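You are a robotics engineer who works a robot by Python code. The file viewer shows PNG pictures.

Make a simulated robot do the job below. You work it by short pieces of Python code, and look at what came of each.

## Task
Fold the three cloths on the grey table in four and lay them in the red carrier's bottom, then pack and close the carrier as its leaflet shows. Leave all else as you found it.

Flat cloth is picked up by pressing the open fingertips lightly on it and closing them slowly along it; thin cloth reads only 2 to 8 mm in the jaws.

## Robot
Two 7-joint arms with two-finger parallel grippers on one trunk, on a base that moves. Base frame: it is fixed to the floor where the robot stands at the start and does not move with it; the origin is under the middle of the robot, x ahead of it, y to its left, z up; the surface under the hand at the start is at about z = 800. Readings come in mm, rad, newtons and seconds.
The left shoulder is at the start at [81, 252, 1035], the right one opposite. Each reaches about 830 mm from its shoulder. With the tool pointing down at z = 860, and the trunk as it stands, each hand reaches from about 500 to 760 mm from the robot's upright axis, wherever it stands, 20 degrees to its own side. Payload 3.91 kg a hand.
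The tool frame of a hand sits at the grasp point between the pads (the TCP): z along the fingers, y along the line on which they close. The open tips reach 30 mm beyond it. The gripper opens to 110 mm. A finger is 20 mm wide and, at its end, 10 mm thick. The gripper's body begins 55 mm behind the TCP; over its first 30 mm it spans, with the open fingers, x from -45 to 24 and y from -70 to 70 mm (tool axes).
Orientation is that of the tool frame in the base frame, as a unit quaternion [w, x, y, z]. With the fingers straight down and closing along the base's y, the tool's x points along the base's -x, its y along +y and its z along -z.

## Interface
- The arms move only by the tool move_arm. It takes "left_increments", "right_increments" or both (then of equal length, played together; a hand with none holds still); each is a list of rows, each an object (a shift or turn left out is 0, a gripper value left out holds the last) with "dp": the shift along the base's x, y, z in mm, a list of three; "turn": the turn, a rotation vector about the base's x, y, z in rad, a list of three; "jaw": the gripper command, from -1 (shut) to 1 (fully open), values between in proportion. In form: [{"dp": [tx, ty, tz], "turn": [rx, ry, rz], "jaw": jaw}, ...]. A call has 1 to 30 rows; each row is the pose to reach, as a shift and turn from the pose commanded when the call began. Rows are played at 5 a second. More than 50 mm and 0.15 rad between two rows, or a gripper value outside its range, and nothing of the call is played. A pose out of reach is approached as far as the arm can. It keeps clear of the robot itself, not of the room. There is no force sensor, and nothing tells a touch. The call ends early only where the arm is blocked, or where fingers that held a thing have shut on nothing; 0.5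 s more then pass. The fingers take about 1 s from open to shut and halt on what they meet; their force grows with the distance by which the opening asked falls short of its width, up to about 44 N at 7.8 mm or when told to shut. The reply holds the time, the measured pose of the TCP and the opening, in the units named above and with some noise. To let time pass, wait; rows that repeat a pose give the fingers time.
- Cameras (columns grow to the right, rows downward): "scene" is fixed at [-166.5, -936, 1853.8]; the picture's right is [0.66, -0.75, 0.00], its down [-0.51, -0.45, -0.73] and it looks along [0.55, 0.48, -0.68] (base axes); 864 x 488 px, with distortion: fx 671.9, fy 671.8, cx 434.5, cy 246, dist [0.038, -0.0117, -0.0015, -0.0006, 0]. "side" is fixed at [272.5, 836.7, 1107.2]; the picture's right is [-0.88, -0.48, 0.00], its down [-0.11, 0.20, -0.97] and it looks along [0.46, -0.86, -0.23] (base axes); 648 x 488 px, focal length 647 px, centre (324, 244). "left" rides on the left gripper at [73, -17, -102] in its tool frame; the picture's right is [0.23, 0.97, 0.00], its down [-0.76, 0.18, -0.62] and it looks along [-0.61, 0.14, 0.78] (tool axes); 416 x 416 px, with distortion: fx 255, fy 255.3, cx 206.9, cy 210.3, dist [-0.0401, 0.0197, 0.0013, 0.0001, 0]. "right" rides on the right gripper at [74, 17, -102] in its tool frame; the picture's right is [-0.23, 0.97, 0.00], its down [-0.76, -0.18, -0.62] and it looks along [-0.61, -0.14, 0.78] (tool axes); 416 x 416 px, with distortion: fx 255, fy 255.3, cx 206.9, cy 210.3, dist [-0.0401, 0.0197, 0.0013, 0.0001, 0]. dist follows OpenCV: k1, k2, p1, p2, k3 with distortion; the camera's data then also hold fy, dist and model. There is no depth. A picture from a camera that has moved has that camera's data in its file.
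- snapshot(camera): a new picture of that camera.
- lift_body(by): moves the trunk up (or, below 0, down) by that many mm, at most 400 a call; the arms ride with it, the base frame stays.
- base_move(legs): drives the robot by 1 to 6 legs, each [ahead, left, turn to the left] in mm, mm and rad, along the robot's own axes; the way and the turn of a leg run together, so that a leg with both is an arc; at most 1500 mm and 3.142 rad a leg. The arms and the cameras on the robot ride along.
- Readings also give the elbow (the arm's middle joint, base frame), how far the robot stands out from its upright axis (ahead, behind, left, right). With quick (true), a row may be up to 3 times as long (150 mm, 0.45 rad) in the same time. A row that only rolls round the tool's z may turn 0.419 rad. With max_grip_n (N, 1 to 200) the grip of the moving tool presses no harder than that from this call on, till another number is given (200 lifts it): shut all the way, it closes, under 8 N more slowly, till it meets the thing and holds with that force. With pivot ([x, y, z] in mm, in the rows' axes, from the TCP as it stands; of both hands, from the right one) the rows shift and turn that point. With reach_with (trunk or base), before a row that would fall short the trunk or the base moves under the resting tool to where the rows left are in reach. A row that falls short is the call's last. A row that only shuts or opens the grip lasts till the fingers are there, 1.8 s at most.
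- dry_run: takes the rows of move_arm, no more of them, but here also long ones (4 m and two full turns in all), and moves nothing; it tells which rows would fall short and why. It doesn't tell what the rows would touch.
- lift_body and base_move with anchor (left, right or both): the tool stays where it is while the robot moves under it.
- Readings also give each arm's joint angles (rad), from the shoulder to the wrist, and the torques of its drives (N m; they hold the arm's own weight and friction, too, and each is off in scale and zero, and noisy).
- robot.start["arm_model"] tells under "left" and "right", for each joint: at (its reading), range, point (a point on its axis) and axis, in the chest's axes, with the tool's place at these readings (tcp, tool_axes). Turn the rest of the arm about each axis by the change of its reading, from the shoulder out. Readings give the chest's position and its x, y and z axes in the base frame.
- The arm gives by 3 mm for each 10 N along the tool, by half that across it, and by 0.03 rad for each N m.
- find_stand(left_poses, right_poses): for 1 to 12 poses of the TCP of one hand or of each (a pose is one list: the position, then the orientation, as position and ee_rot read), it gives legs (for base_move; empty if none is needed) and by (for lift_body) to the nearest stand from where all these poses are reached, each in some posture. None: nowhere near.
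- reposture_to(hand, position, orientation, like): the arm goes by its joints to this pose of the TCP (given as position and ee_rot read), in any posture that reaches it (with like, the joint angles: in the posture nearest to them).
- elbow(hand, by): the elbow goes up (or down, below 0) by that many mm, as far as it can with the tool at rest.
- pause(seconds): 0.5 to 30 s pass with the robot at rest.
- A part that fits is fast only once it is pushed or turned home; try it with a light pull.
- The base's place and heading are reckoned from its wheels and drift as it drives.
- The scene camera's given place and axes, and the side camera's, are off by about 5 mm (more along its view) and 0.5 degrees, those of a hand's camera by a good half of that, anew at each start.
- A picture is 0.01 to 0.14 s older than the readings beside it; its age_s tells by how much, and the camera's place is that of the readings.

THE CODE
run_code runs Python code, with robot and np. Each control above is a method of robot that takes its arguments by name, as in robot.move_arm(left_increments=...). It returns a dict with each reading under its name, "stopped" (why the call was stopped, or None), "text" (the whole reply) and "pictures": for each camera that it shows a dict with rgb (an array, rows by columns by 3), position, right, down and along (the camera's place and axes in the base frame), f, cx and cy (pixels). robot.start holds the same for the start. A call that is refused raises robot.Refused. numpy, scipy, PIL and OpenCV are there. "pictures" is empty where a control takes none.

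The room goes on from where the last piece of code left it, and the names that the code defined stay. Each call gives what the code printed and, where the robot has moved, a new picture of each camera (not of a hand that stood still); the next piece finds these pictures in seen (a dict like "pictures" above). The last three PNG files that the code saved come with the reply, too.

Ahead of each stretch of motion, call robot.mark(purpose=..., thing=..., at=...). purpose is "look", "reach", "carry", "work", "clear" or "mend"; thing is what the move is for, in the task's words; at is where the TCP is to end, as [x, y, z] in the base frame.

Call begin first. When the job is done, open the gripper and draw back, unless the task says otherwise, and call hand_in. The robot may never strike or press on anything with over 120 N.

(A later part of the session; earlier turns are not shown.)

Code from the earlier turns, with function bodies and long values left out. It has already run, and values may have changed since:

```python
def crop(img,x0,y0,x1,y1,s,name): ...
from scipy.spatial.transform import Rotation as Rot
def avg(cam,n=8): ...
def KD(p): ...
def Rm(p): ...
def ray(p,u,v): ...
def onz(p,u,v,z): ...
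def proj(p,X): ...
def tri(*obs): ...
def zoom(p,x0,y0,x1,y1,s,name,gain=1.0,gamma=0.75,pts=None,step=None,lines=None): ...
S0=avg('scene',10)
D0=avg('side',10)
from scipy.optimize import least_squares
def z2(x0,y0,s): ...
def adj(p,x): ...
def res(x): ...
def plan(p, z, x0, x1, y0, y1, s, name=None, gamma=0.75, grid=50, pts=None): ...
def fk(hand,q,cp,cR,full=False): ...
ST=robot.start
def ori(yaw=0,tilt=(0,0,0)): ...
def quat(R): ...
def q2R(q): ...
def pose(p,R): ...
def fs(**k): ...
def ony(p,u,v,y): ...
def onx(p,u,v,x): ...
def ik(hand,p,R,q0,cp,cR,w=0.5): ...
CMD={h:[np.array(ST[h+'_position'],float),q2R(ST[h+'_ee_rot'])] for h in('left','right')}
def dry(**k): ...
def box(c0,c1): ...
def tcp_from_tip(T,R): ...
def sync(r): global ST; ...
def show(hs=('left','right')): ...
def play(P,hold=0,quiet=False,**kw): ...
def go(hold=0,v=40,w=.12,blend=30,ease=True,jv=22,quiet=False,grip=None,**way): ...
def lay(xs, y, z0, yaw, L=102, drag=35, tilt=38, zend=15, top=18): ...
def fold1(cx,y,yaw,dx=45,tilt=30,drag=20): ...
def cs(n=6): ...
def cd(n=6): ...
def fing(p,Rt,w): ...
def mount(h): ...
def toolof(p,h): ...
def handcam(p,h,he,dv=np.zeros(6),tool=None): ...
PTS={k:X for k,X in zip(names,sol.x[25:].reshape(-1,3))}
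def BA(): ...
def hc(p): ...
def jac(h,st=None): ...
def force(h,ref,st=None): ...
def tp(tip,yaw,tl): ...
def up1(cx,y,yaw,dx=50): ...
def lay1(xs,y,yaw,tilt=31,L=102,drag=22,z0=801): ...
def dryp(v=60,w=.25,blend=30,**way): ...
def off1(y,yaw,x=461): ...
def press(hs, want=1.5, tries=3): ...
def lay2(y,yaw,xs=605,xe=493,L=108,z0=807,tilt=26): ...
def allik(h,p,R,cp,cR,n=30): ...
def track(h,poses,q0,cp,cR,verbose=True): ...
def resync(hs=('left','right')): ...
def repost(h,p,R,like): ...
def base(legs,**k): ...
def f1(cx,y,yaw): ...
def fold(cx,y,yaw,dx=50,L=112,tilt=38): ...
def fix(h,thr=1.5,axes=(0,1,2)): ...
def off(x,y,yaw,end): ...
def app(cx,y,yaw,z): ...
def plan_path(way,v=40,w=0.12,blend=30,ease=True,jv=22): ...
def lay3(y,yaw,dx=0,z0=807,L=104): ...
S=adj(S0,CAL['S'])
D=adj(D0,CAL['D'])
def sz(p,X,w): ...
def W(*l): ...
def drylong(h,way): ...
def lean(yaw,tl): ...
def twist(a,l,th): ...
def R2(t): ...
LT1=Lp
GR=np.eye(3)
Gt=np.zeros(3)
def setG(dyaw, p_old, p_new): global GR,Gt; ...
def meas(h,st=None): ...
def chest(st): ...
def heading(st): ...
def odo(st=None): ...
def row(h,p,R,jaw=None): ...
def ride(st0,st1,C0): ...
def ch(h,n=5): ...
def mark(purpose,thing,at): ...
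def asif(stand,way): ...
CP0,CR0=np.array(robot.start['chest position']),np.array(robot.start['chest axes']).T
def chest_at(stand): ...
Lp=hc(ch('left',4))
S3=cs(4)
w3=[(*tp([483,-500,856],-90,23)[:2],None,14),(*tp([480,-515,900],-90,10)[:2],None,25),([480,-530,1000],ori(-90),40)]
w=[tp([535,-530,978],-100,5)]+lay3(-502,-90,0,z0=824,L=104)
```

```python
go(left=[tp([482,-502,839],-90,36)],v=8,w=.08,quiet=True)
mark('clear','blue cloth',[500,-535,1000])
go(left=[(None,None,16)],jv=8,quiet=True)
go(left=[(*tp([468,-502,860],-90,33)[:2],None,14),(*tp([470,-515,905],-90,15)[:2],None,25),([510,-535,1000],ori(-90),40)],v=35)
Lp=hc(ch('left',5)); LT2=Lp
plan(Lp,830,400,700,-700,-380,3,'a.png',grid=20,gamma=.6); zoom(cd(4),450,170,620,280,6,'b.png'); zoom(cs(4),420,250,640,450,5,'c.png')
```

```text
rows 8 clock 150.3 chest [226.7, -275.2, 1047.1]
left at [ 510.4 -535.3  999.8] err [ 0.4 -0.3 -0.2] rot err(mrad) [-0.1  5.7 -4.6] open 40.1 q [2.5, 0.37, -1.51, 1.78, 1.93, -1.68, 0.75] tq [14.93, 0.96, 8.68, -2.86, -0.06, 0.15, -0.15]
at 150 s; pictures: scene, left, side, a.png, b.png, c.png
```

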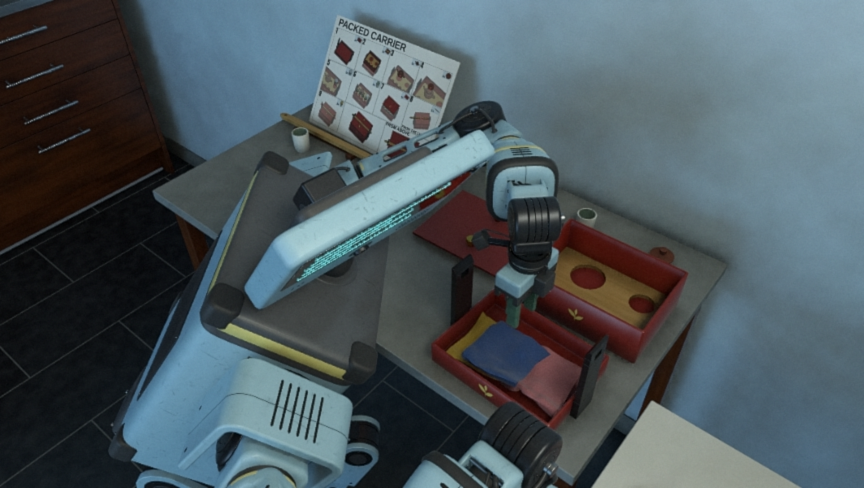

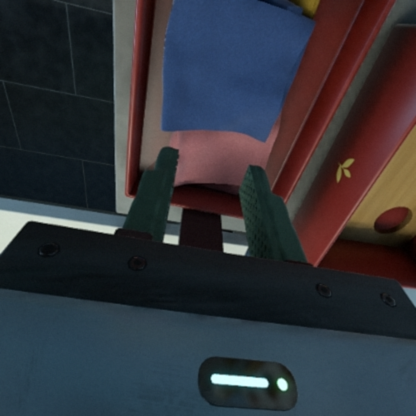

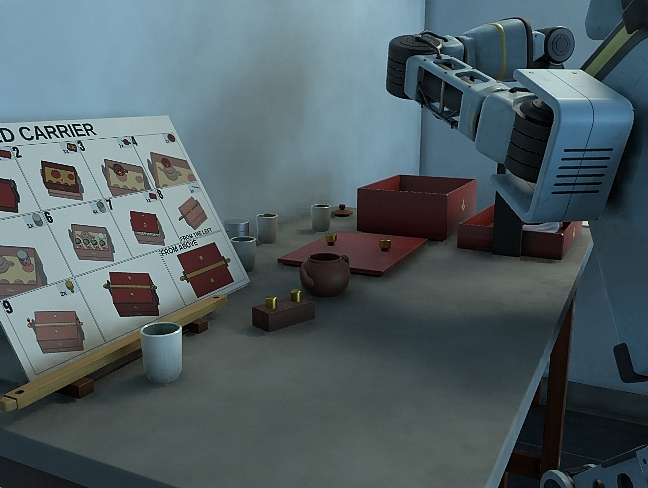

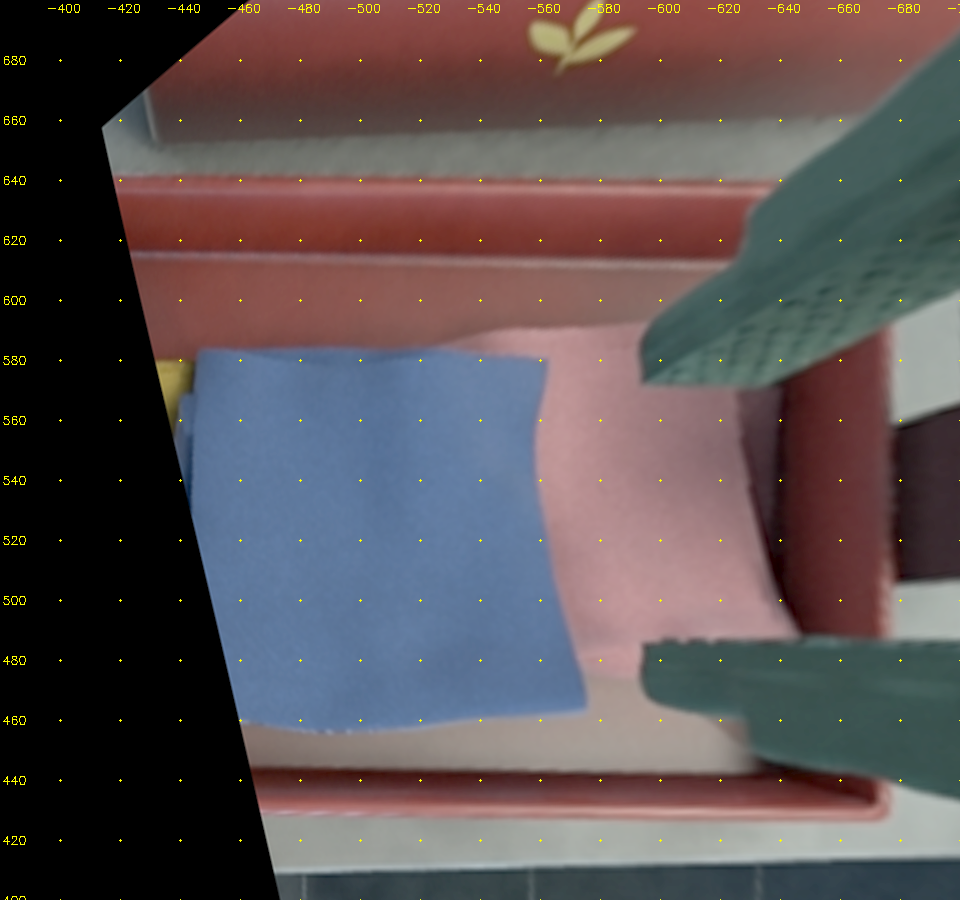

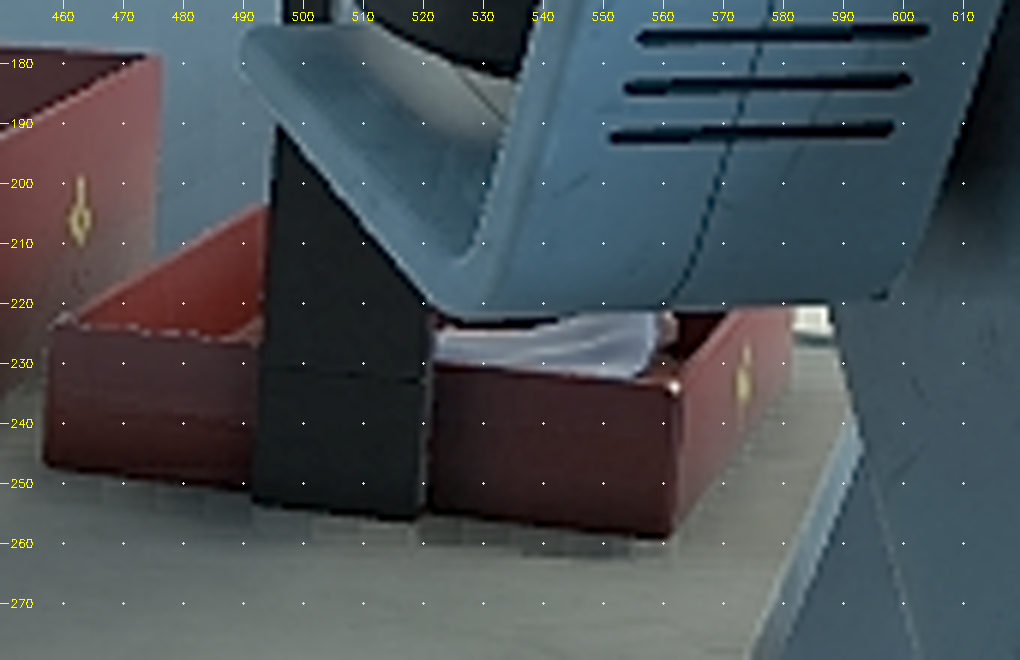

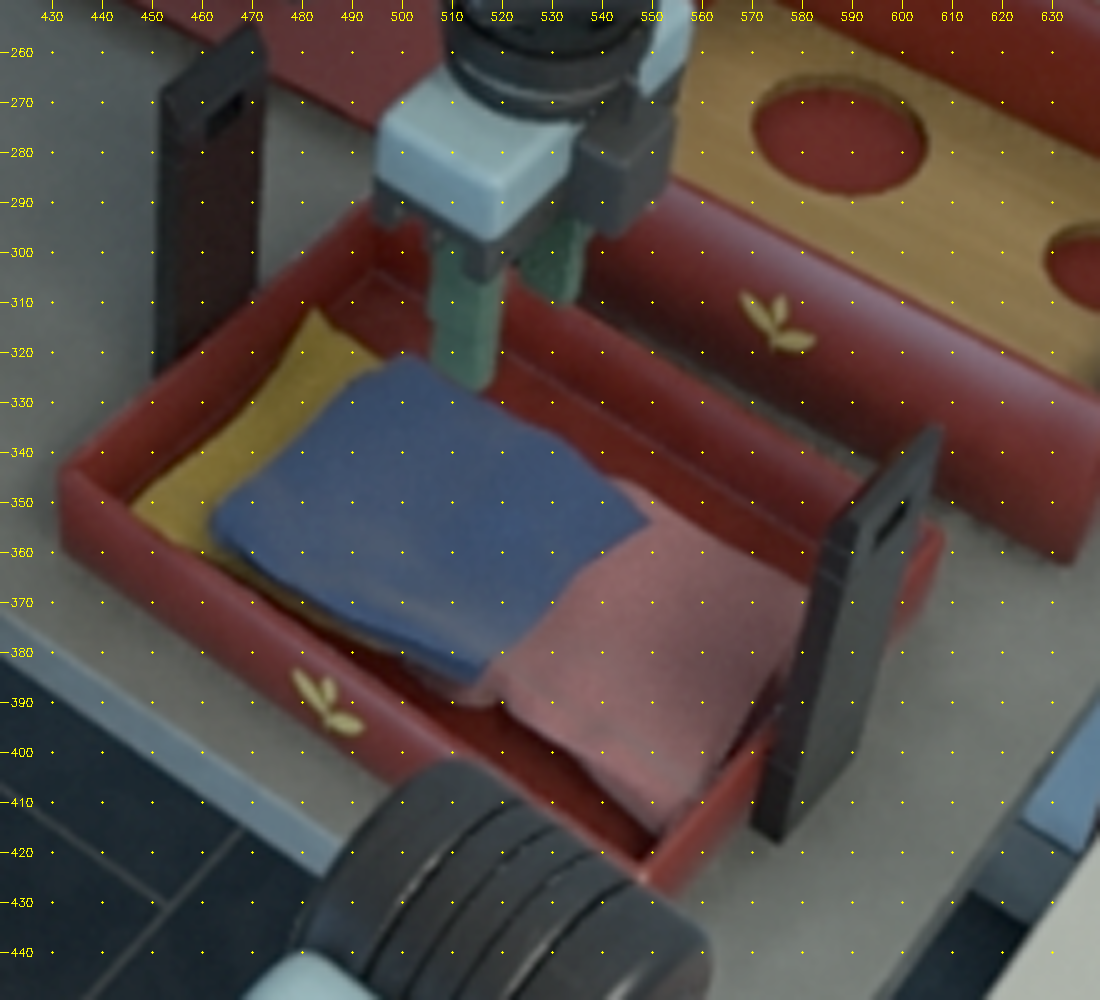

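```python
Uc=np.mean([PTS[k] for k in('U_nl_top','U_nr_top','U_fl_top','U_fr_top')],0); Uyaw=np.degrees(np.arctan2(*(((PTS['U_fl_top']-PTS['U_nl_top'])+(PTS['U_fr_top']-PTS['U_nr_top']))[[1,0]])))
print(Uc,Uyaw,[PTS[k] for k in('U_nl_top','U_nr_top','U_fl_top','U_fr_top')])
gp=Uc+Rot.from_euler('z',Uyaw,degrees=True).apply([-96,0,0]); print(gp)
mark('reach','upper tier',[gp[0],gp[1],868])
go(left=[([600,-548,995],ori(-89),32),([gp[0],gp[1],955],ori(-90+Uyaw),30)],v=30)
Lp=hc(ch('left',6)); LU1=Lp
plan(Lp,900.4,620,900,-730,-420,3.5,'a.png',grid=20,pts=[PTS[k] for k in('U_nl_top','U_nr_top','U_fl_top','U_fr_top')])
plan(Lp,826,620,900,-730,-420,3.5,'b.png',grid=20)
```

```text
[ 770.9 -556.6  900.2] 2.534087714027809 [array([ 667.1, -428.2,  900.2]), array([ 678.6, -693.8,  900.1]), array([ 863.1, -419.2,  900.2]), array([ 874.7, -685.4,  900.1])]
[ 675.  -560.9  900.2]
rows 7 clock 152.1 chest [227.0, -275.0, 1047.3]
left at [ 675.7 -560.3  955.2] err [0.7 0.6 0.2] rot err(mrad) [-1.4 -1.5 -3.5] open 32.0 q [2.4, 0.52, -1.61, 1.48, 1.77, -1.67, 0.33] tq [17.84, -0.8, 8.48, -1.88, -0.24, 0.06, -0.03]
at 152 s; pictures: scene, left, side, a.png, b.png
```

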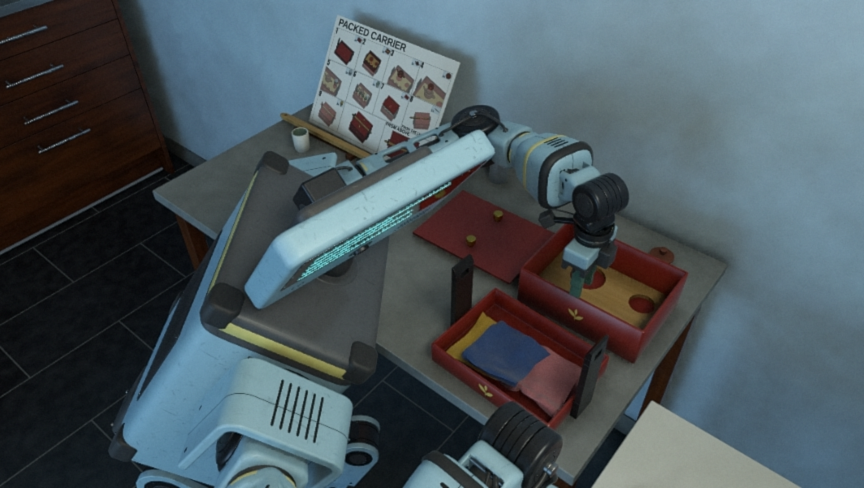

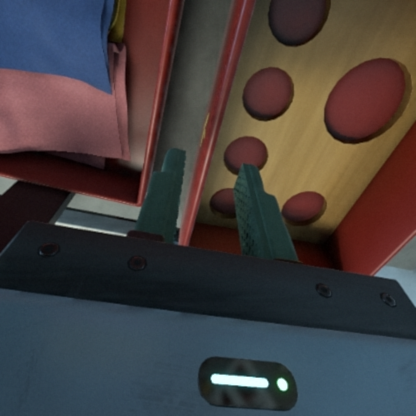

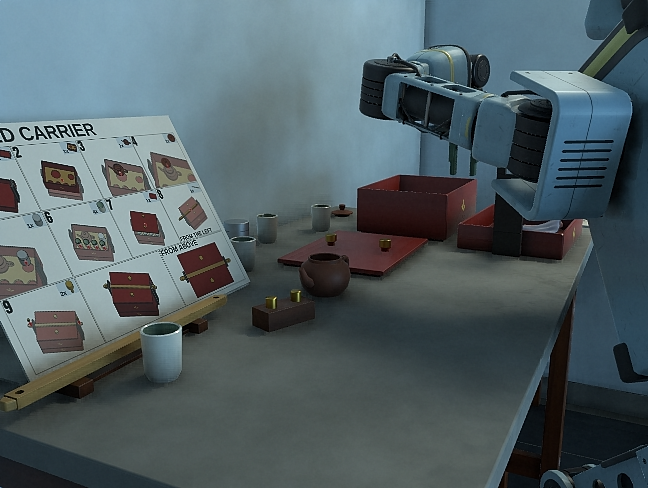

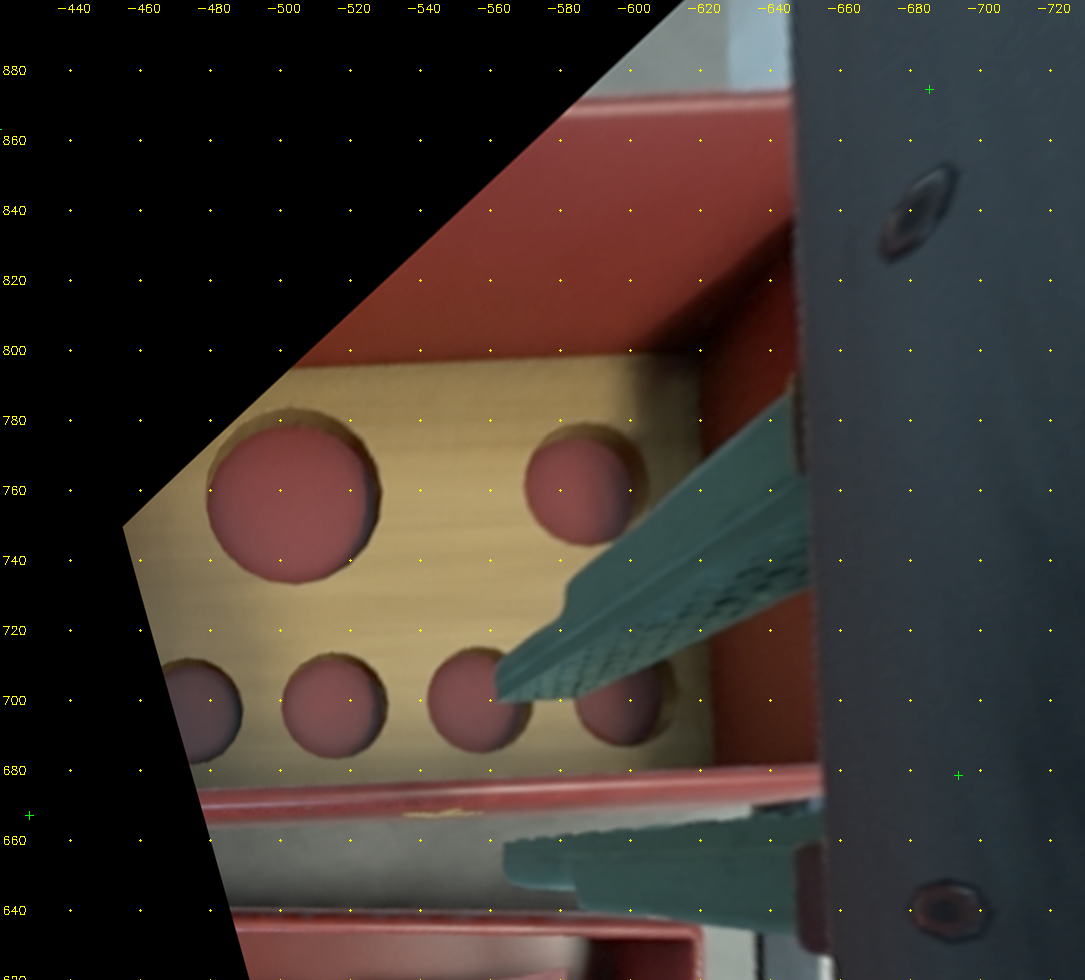

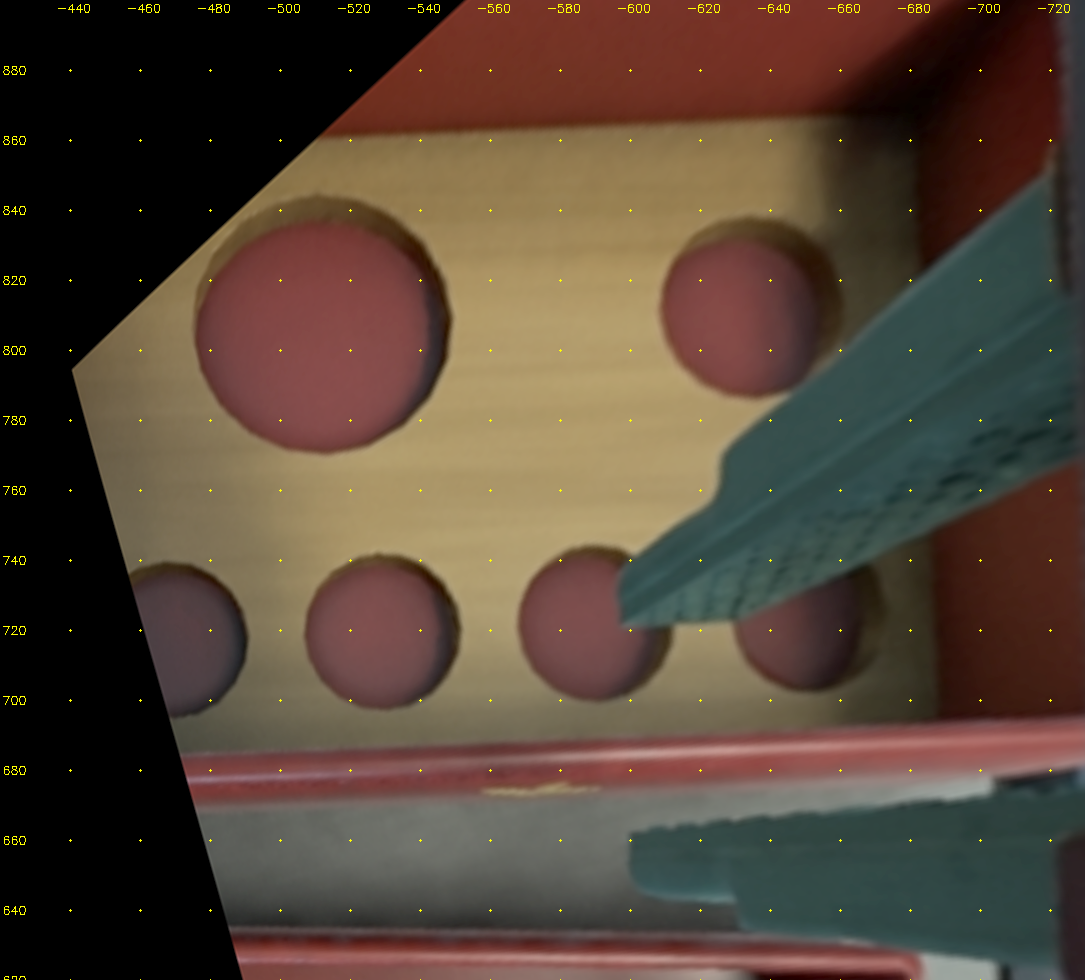

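```python
go(left=[([674.5,-561.6,900],None,30,22),([674.5,-561.6,862],None,30,15)],quiet=True)
ref=ST; show(['left'])
go(left=[(None,None,12)],jv=10,ease=False,quiet=True); go(left=[(None,None,0)],jv=20)
print(force('left',ref))
Lp=hc(ch('left',6)); LU2=Lp; SU2=cs(6); DU2=cd(6)
plan(Lp,826,620,900,-730,-420,3.5,'b.png',grid=20)
```

```text
left at [ 674.5 -561.6  861.8] err [-0.   0.  -0.2] rot err(mrad) [-4.2 -1.6 -3.5] open 32.0 q [2.26, 0.54, -1.67, 1.54, 1.66, -1.52, 0.35] tq [17.55, -0.33, 8.7, -1.62, -0.2, 0.1, -0.12]
rows 1 clock 155.5 chest [227.2, -275.1, 1046.3]
left at [ 675.  -561.6  861.8] err [ 0.5 -0.  -0.2] rot err(mrad) [-4.2 -1.6 -5. ] open 5.8 q [2.26, 0.54, -1.67, 1.54, 1.66, -1.52, 0.35] tq [17.3, -0.11, 8.72, -1.09, 0.07, 0.07, -0.09]
(array([ 0.8, -1.7, -0.3]), 0.4)
at 156 s; pictures: scene, left, side, b.png
```

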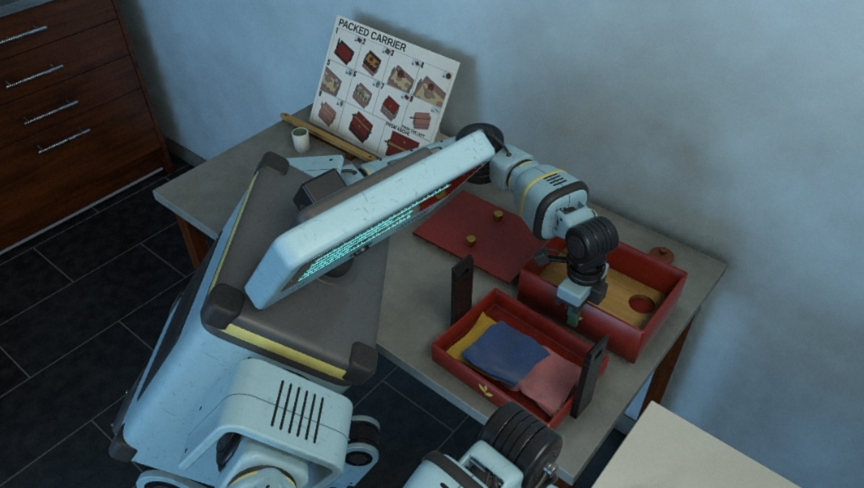

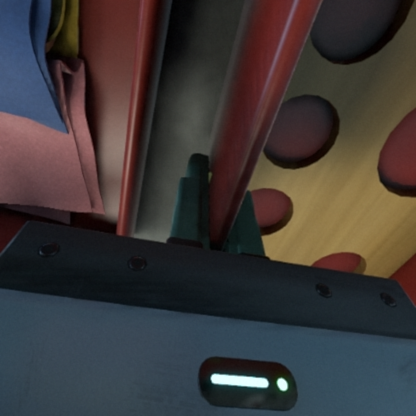

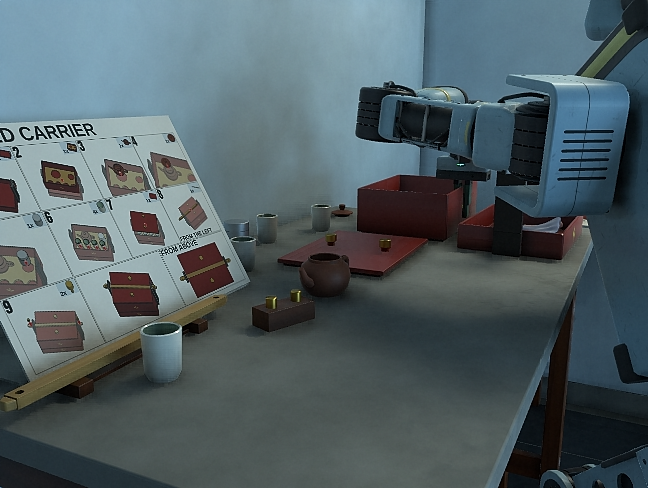

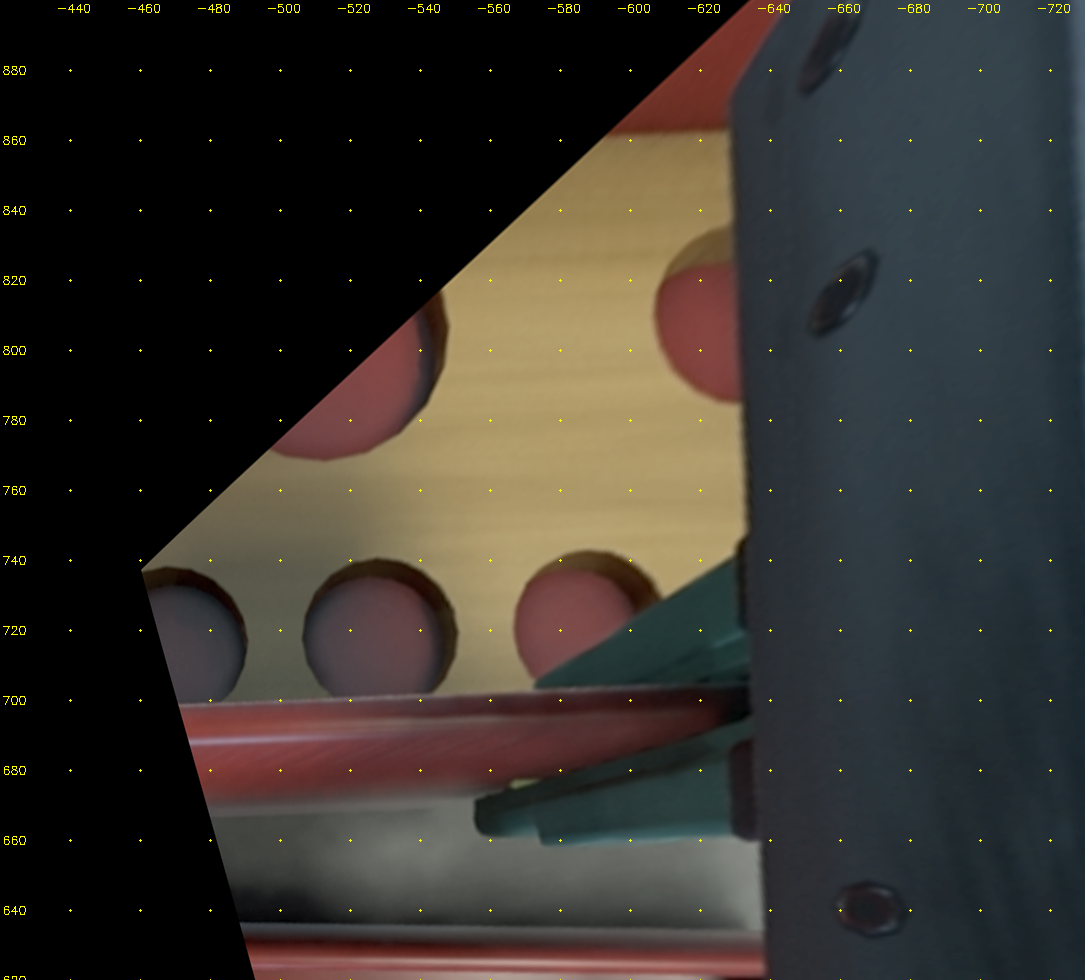

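```python
mark('carry','upper tier',[436,-528,906])
go(left=[([674.5,-561.6,880],None,None,8),([674.5,-558,945],None,None,18)])
print(force('left',ref))
Lp=hc(ch('left',6)); LU3=Lp; SU3=cs(8); DU3=cd(8)
zoom(SU3,500,170,740,390,5,'a.png'); zoom(DU3,340,110,500,250,7,'b.png')
```

```text
rows 7 clock 157.6 chest [227.2, -275.4, 1047.7]
left at [ 674.7 -557.6  944.8] err [ 0.2  0.4 -0.2] rot err(mrad) [ 1.  10.   0.7] open 5.8 q [2.38, 0.54, -1.6, 1.5, 1.76, -1.66, 0.34] tq [22.74, -1.03, 10.47, -1.82, -1.0, -0.33, -0.08]
(array([ 0.2,  0.3, -8.8]), -8.9)
at 158 s; pictures: scene, left, side, a.png, b.png
```

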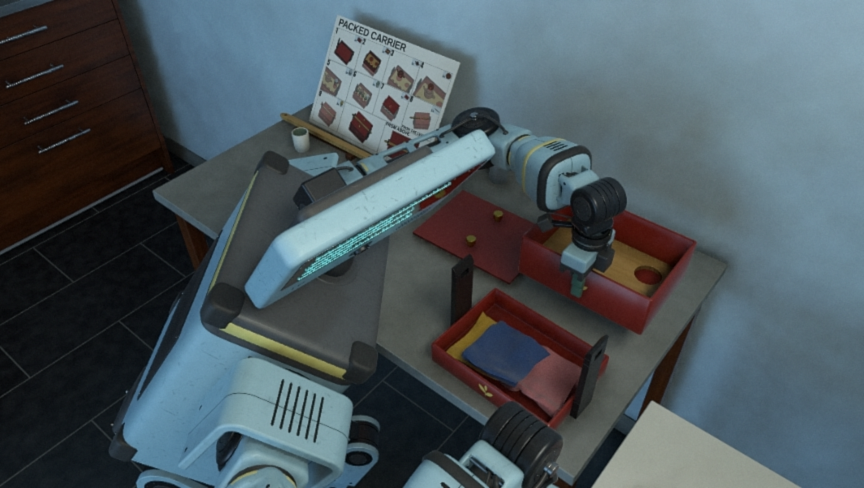

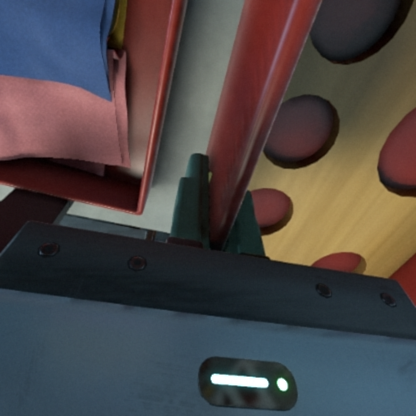

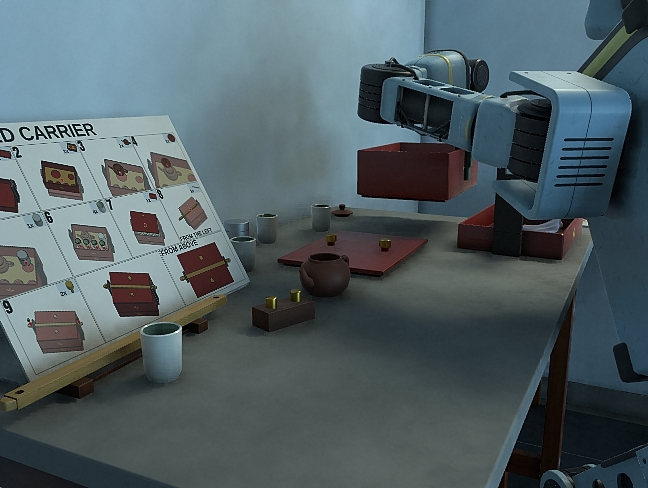

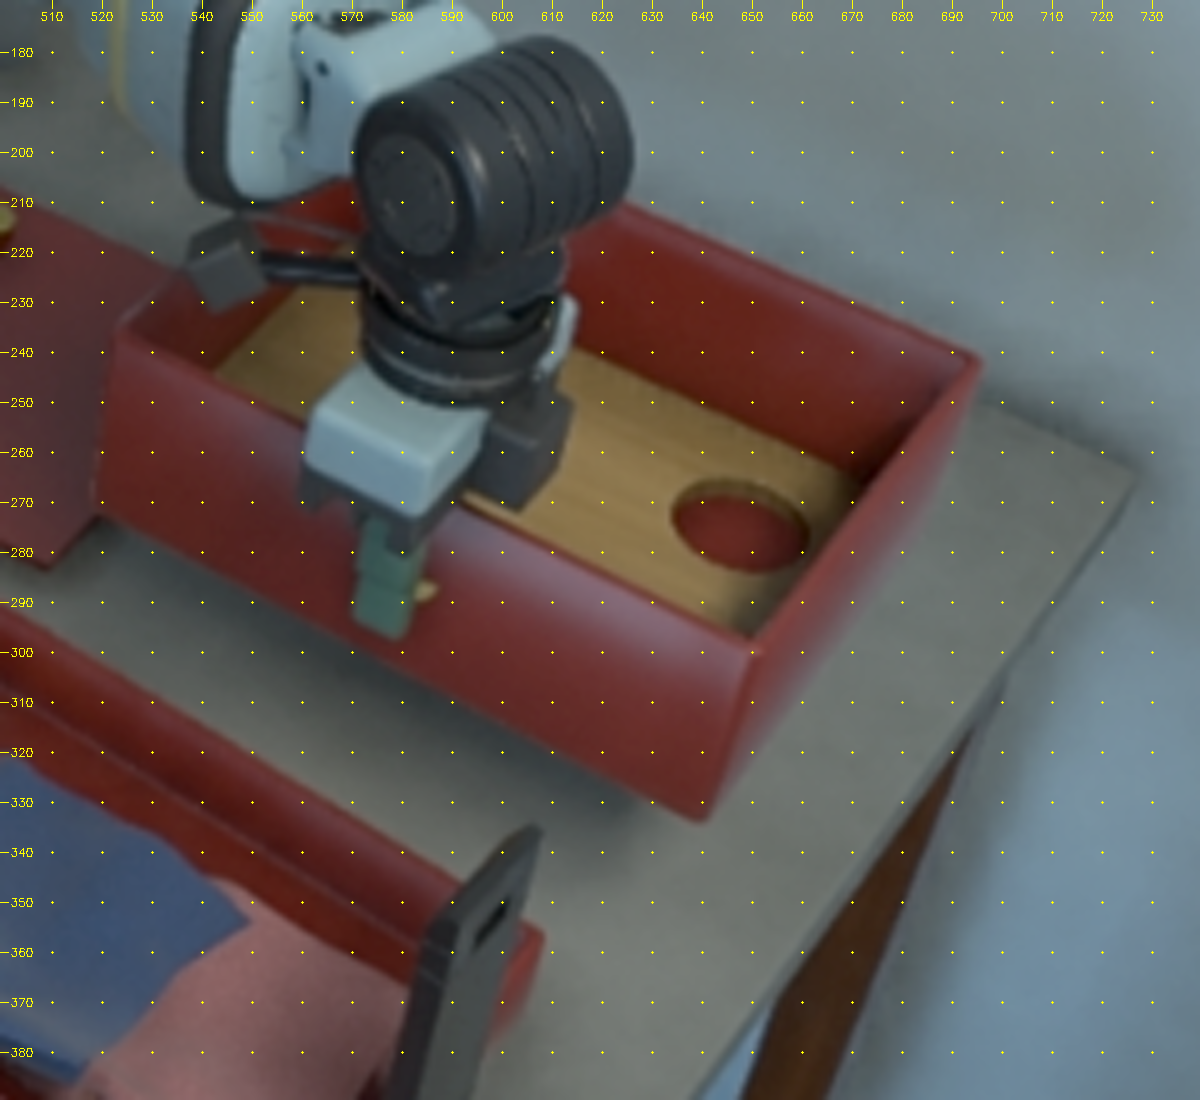

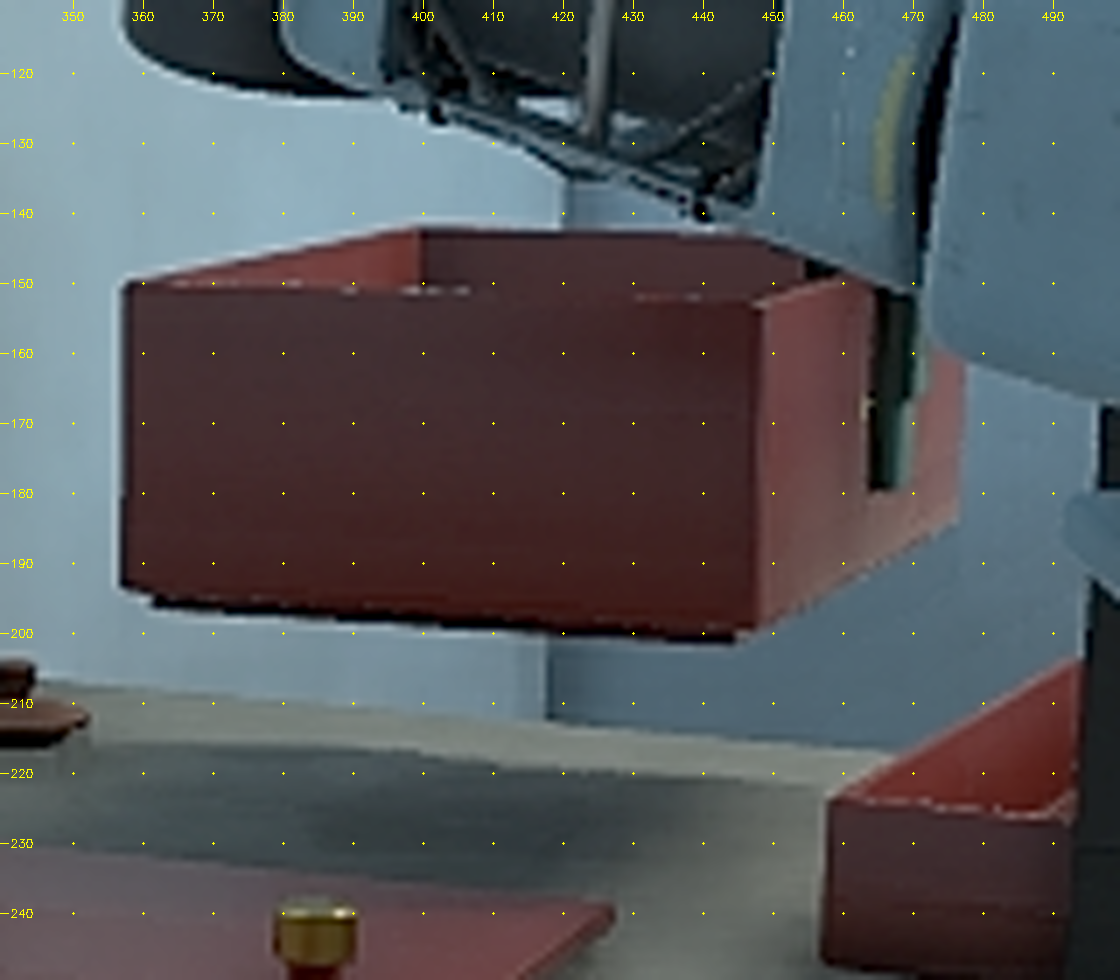

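```python
from scipy.ndimage import map_coordinates, gaussian_filter
def Tm(p,R): T=np.eye(4); T[:3,:3]=R; T[:3,3]=p; return T
def Tz(x,y,z,yaw): return Tm([x,y,z],Rot.from_euler('z',yaw,degrees=True).as_matrix())
def ap(T,X): return np.asarray(X,float)@T[:3,:3].T+T[:3,3]
def pT(T): return np.round(T[:3,3],1).tolist(),np.round(Rot.from_matrix(T[:3,:3]).as_rotvec(degrees=True),2).tolist()
def dT(T,d): # shift in base axes, turn (mrad) about own origin
    return Tm(T[:3,3]+d[:3],Rot.from_rotvec(np.array(d[3:6])*.001).as_matrix()@T[:3,:3])
def find_edges(p,pts3,tan3,rng=3,ch_='all'):
    img=p.get('f32',p['rgb'].astype(float)); img=np.sqrt(np.maximum(img,0))*12
    uv=proj(p,pts3); uv2=proj(p,pts3+tan3*.5); t=uv2-uv; t/=np.linalg.norm(t,axis=1)[:,None]; n=np.c_[-t[:,1],t[:,0]]
    s=np.arange(-rng-1,rng+1.01,.25); prof=0
    for k in(-1,0,1):
        q=uv[:,None]+n[:,None]*s[None,:,None]+t[:,None]*k
        prof=prof+np.stack([map_coordinates(img[...,c],[q[...,1],q[...,0]],order=1,mode='nearest') for c in range(3)],-1)/3
    g=prof[:,6:]-prof[:,:-6]; sg=s[3:-3]
    if ch_=='red': m=np.abs(g[...,0]-(g[...,1]+g[...,2])/2)
    else: m=np.linalg.norm(g,axis=-1)
    i=m.argmax(1); off=[]
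    for j,k in enumerate(i):
        a,b=max(0,k-4),min(len(sg),k+5); w=np.maximum(m[j,a:b]-.6*m[j,k],0); off.append((w*sg[a:b]).sum()/max(w.sum(),1e-9))
    off=np.array(off); H,Wd=img.shape[:2]
    ok=(i>0)&(i<len(sg)-1)&(m.max(1)>4)&(uv[:,0]>3)&(uv[:,0]<Wd-4)&(uv[:,1]>3)&(uv[:,1]<H-4)
    return uv+n*off[:,None],n,ok
def segpts(a,b,f0=.06,f1=.94,step=6):
    a,b=np.array(a,float),np.array(b,float); L=np.linalg.norm(b-a); f=np.linspace(f0,f1,max(3,int(L*(f1-f0)/step))); return a+f[:,None]*(b-a),np.tile((b-a)/L,(len(f),1))
def fitpose(T0,views,free=(0,1,2,3,4,5),rngs=(4,2.5,2),prior=(20,20,20,100,100,100),verbose=True):
    # views: [(picture,[(points,tangents),...],mode)]
    T=T0.copy(); free=list(free)
    for rg in rngs:
        E=[]
        for p,segs,mode in views:
            for P_,t_ in segs:
                e,n,ok=find_edges(p,ap(T,P_),t_@T[:3,:3].T,rg,mode); E.append((p,P_[ok],e[ok],n[ok]))
        def res(x,split=False):
            d=np.zeros(6); d[free]=x; Tn=dT(T0,d)
            r=[((proj(p,ap(Tn,P_))-e)*n).sum(1) if len(P_) else np.zeros(0) for p,P_,e,n in E]
            return r if split else np.concatenate(r+[.3*x/np.array(prior)[free]])
        s=least_squares(res,np.zeros(len(free)),loss='cauchy',f_scale=.4); d=np.zeros(6); d[free]=s.x; T=dT(T0,d)
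    if verbose: print('fit',pT(T),'shift',d,'edge residuals',[(len(r),round(float(np.median(r)),2)) for r in res(s.x,True) if len(r)])
    return T
def boxsegs(a,b,z0,z1,which):
    C={'nl':(-a,b),'nr':(-a,-b),'fl':(a,b),'fr':(a,-b)}; out=[]
    for wv in which:
        k=wv[0] if isinstance(wv,tuple) else wv; f=wv[1:] if isinstance(wv,tuple) else ()
        if k[0]=='v': out.append(segpts((*C[k[1:]],z0),(*C[k[1:]],z1),*f))
        else:
            z=z1 if k[0]=='t' else z0; e={'n':('nl','nr'),'f':('fl','fr'),'l':('nl','fl'),'r':('nr','fr')}[k[1]]
            out.append(segpts((*C[e[0]],z),(*C[e[1]],z),*f))
    return out
def boxlines(p,T,c0,c1): return [proj(p,ap(T,np.linspace(e[0],e[1],8))) for e in box(c0,c1)]
# tier frame: origin at the centre of the underside of the walls
TU0=Tz(770.9,-556.6,805.4,2.5); UA,UB,UH=98.6,133.6,95
for nm,p in(('S',S),('D',D)): p['f32']=(S0 if nm=='S' else D0)['f32']
TUa=fitpose(TU0,[(S,boxsegs(UA,UB,0,UH,['tf','br',('bn',.05,.55),('tl',.6,.95),'vfr',('vnl',.05,.6)]),'red'),(D,boxsegs(UA,UB,0,UH,['tf','tr','vfl',('vnr',.4,.9)]),'red')],free=(0,1,2,5))
Trel=np.linalg.inv(Tm(*hc(LU2)['tool'] if 'tool' not in LU2 else LU2['tool']))@TUa
Tp=Tm(*LU3['tool'])@Trel; print('predicted',pT(Tp))
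TUb=fitpose(Tp,[(SU3,boxsegs(UA,UB,0,UH,[('tf',.45,.95),'br','bn','vfr']),'red'),(DU3,boxsegs(UA,UB,0,UH,['tf',('tr',.4,.95),'vfl',('vnr',.05,.4),'bn']),'red')])
zoom(SU3,500,170,740,390,5,'a.png',lines=boxlines(SU3,TUb,[-UA,-UB,0],[UA,UB,UH])); zoom(DU3,340,110,500,250,7,'b.png',lines=boxlines(DU3,TUb,[-UA,-UB,0],[UA,UB,UH])+boxlines(DU3,TUb,[-UA+7,-UB+7,-5],[UA-7,UB-7,0]))
```

```text
fit ([770.4, -555.5, 805.1], [0.0, 0.0, 2.33]) shift [-0.5  1.1 -0.3  0.   0.  -2.9] edge residuals [(39, 0.72), (7, 1.3), (22, -0.7), (11, 0.01), (13, 0.07), (8, -1.04), (39, -0.12), (28, -0.01), (13, -0.21), (7, 0.07)]
predicted ([769.5, -550.9, 887.4], [0.26, 0.57, 2.57])
fit ([773.5, -549.5, 885.5], [-0.0, -0.01, 2.29]) shift [  4.1   1.4  -1.9  -4.3 -10.1  -4.9] edge residuals [(22, -0.05), (10, 0.92), (39, 0.07), (12, -0.09), (39, -0.12), (18, -0.37), (1, -1.5), (5, -1.53), (39, -0.18)]
at 158 s; pictures: a.png, b.png
```

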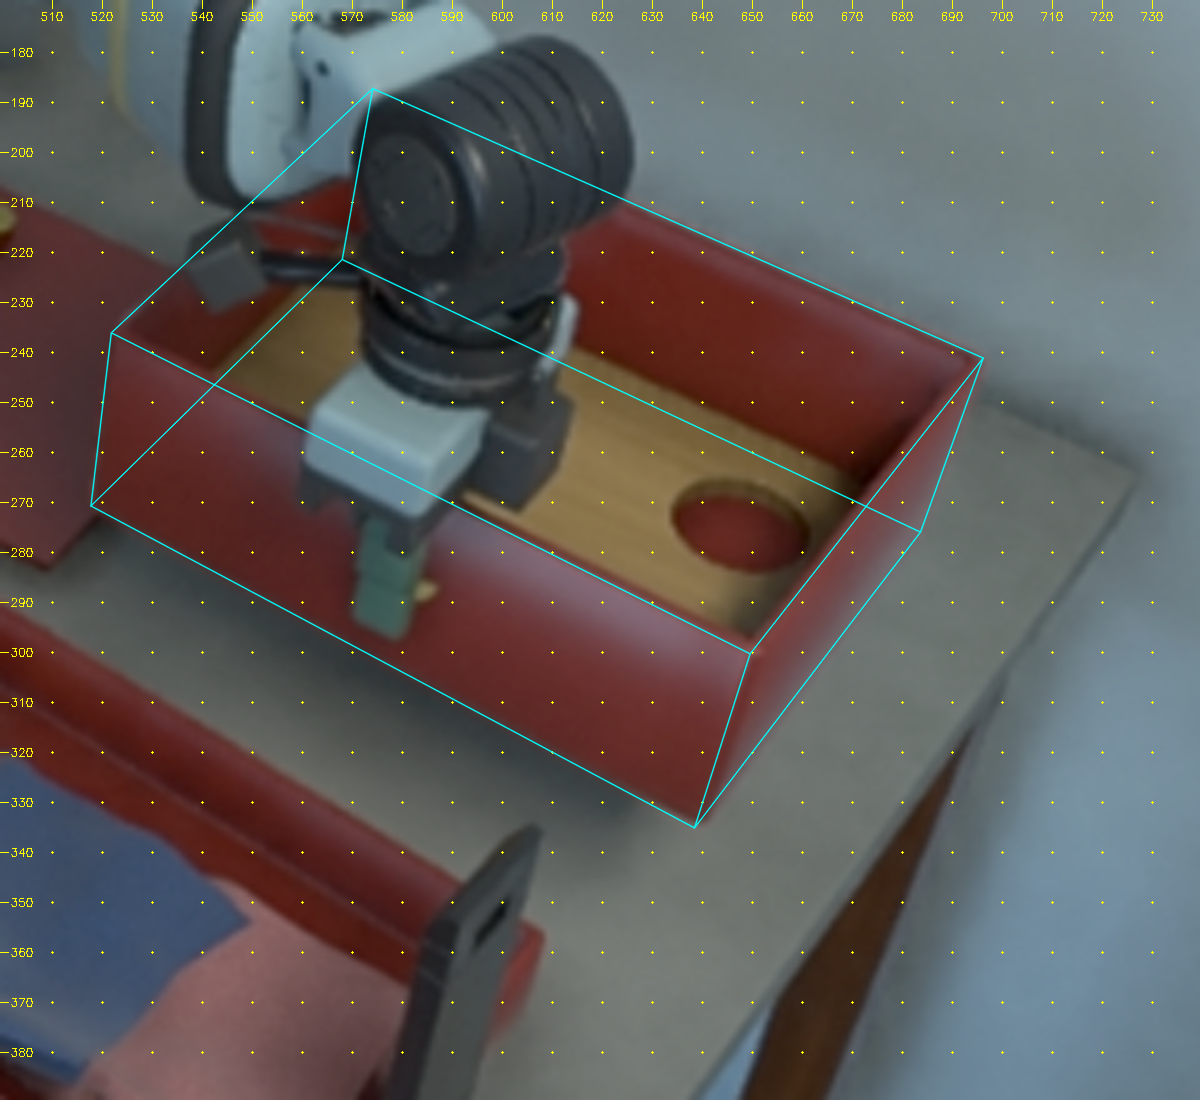

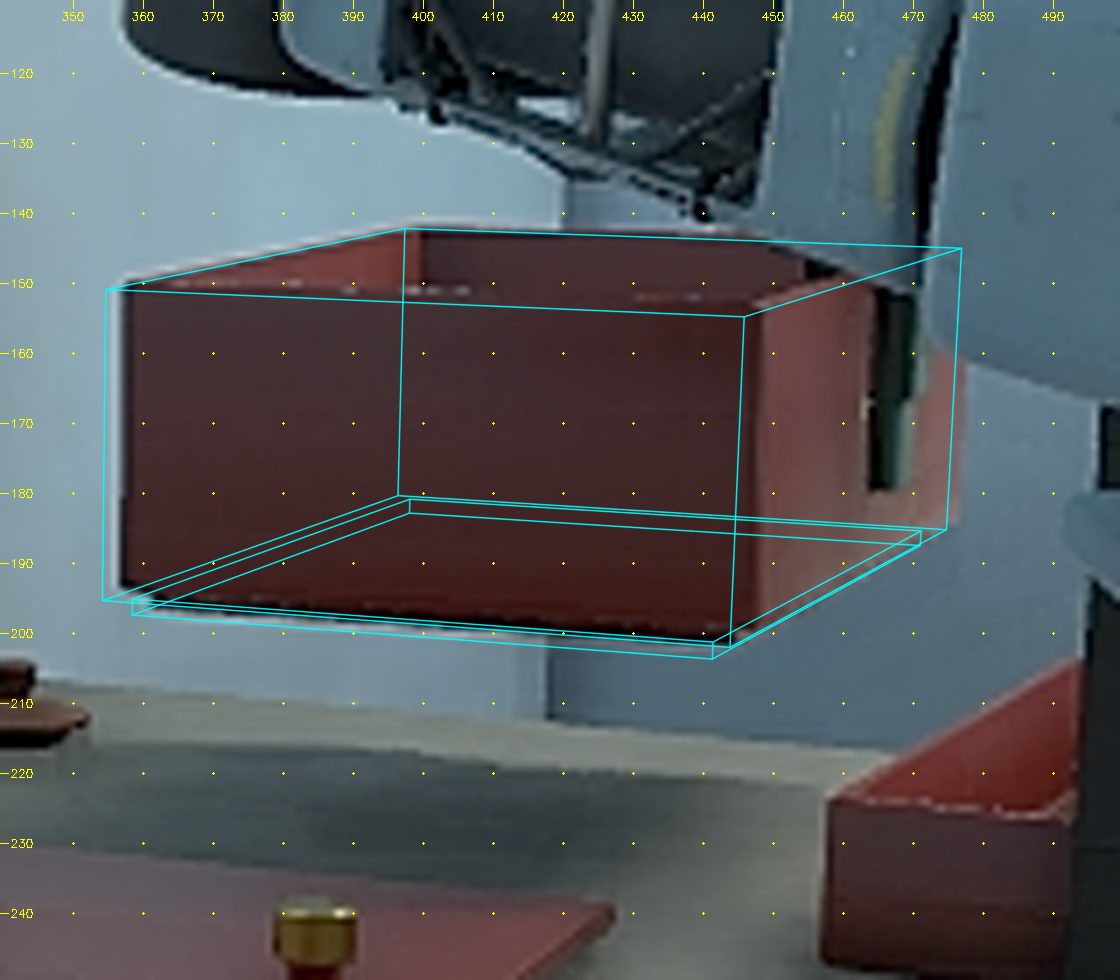

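```python
def U_S(a,b): return boxsegs(a,b,0,UH,['tf','br',('bn',.45,.95),('tl',.6,.95),'vfr'])
def U_D(a,b): return boxsegs(a,b,0,UH,['tf','tr','vfl',('vnr',.4,.9)])
for a,b in((98.6,133.6),(97.5,133),(99.5,134.5)):
    fitpose(TU0,[(S,U_S(a,b),'all'),(D,U_D(a,b),'all')],free=(0,1,2,5),rngs=(2.5,2))
TUb=fitpose(Tp,[(SU3,boxsegs(UA,UB,0,UH,[('tf',.45,.95),'br','bn','vfr']),'all'),(DU3,boxsegs(UA,UB,0,UH,['tf',('tr',.4,.95),'vfl',('vnr',.05,.4),'bn']),'all')],rngs=(2.5,2))
TB0=Tz(532.3,-528,800.6,-.4); BH=48.8
TBa=fitpose(TB0,[(S,boxsegs(UA,UB,0,BH,[('tf',.02,.12),('bn',.1,.95),('br',.05,.3),('tl',.7,.95),'vnl']),'all'),(D,boxsegs(UA,UB,0,BH,['vfl',('tf',.05,.6),'bn',('bl',.05,.3),('bl',.7,.95)]),'all')],free=(0,1,5),rngs=(2.5,2))
TBh=fitpose(TBa,[(LT1c:=hc(dict(LT1,position=GR@np.array(LT1['position'])+Gt,right=GR@LT1['right'],down=GR@LT1['down'],along=GR@LT1['along'])) if False else dict(LT1,position=GR@np.array(LT1['position'])+Gt,right=GR@LT1['right'],down=GR@LT1['down'],along=GR@LT1['along']),boxsegs(UA,UB,0,BH,[('tf',.8,.98),('tr',.65,.95),('tr',.1,.35),('tn',.3,.7)]),'all')],free=(0,1,5),rngs=(3,2))
TBh2=fitpose(TBa,[(LT2,boxsegs(UA,UB,0,BH,[('tf',.15,.8),('tr',.02,.2),('tr',.65,.8),('tn',.35,.97)]),'all')],free=(0,1,5),rngs=(3,2))
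zoom(S,420,270,640,450,5,'a.png',lines=boxlines(S,TBa,[-UA,-UB,0],[UA,UB,BH])); zoom(LT2,80,0,416,260,3.5,'b.png',lines=boxlines(LT2,TBh2,[-UA,-UB,0],[UA,UB,BH]))
```

```text
fit ([772.3, -556.5, 805.0], [0.0, 0.0, 2.96]) shift [ 1.4  0.1 -0.4  0.   0.   8. ] edge residuals [(39, 0.19), (13, 1.1), (19, 0.31), (11, -0.05), (13, 0.1), (39, -0.18), (28, 0.02), (13, -0.25), (7, -1.03)]
fit ([772.2, -556.3, 805.2], [0.0, 0.0, 2.27]) shift [ 1.3  0.3 -0.2  0.   0.  -4.1] edge residuals [(39, 0.36), (21, 0.55), (19, 0.09), (11, 0.44), (13, 0.03), (39, -0.11), (28, 0.07), (13, -0.16), (7, -0.99)]
fit ([771.2, -556.1, 805.0], [0.0, 0.0, 3.17]) shift [ 0.3  0.5 -0.4  0.   0.  11.6] edge residuals [(39, 0.28), (11, -0.02), (20, 0.95), (11, -0.75), (13, 0.16), (39, -0.15), (29, 0.07), (13, -0.28), (7, -0.34)]
fit ([770.1, -550.5, 887.6], [0.28, 0.7, 3.44]) shift [ 0.7  0.4  0.2  0.4  2.2 15.3] edge residuals [(22, 0.06), (20, 0.6), (39, 0.46), (13, -0.32), (39, -0.06), (18, -0.11), (13, -0.32), (5, -1.11), (39, -0.55)]
fit ([531.5, -527.2, 800.6], [0.0, 0.0, -0.32]) shift [-0.8  0.8  0.   0.   0.   1.4] edge residuals [(4, 0.07), (37, 0.11), (8, 0.21), (8, -0.61), (4, -0.73), (7, 0.07), (24, -1.34), (36, -0.63), (8, 0.39), (8, 0.22)]
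fit ([533.4, -526.6, 800.6], [0.0, 0.0, -1.85]) shift [  1.9   0.6   0.    0.    0.  -26.8] edge residuals [(7, 0.08), (7, -0.37), (8, 0.32), (14, -0.02)]
fit ([532.2, -527.6, 800.6], [0.0, 0.0, -0.26]) shift [ 0.6 -0.4  0.   0.   0.   1. ] edge residuals [(27, -0.11), (3, -0.01), (25, 2.05)]
at 158 s; pictures: a.png, b.png
```

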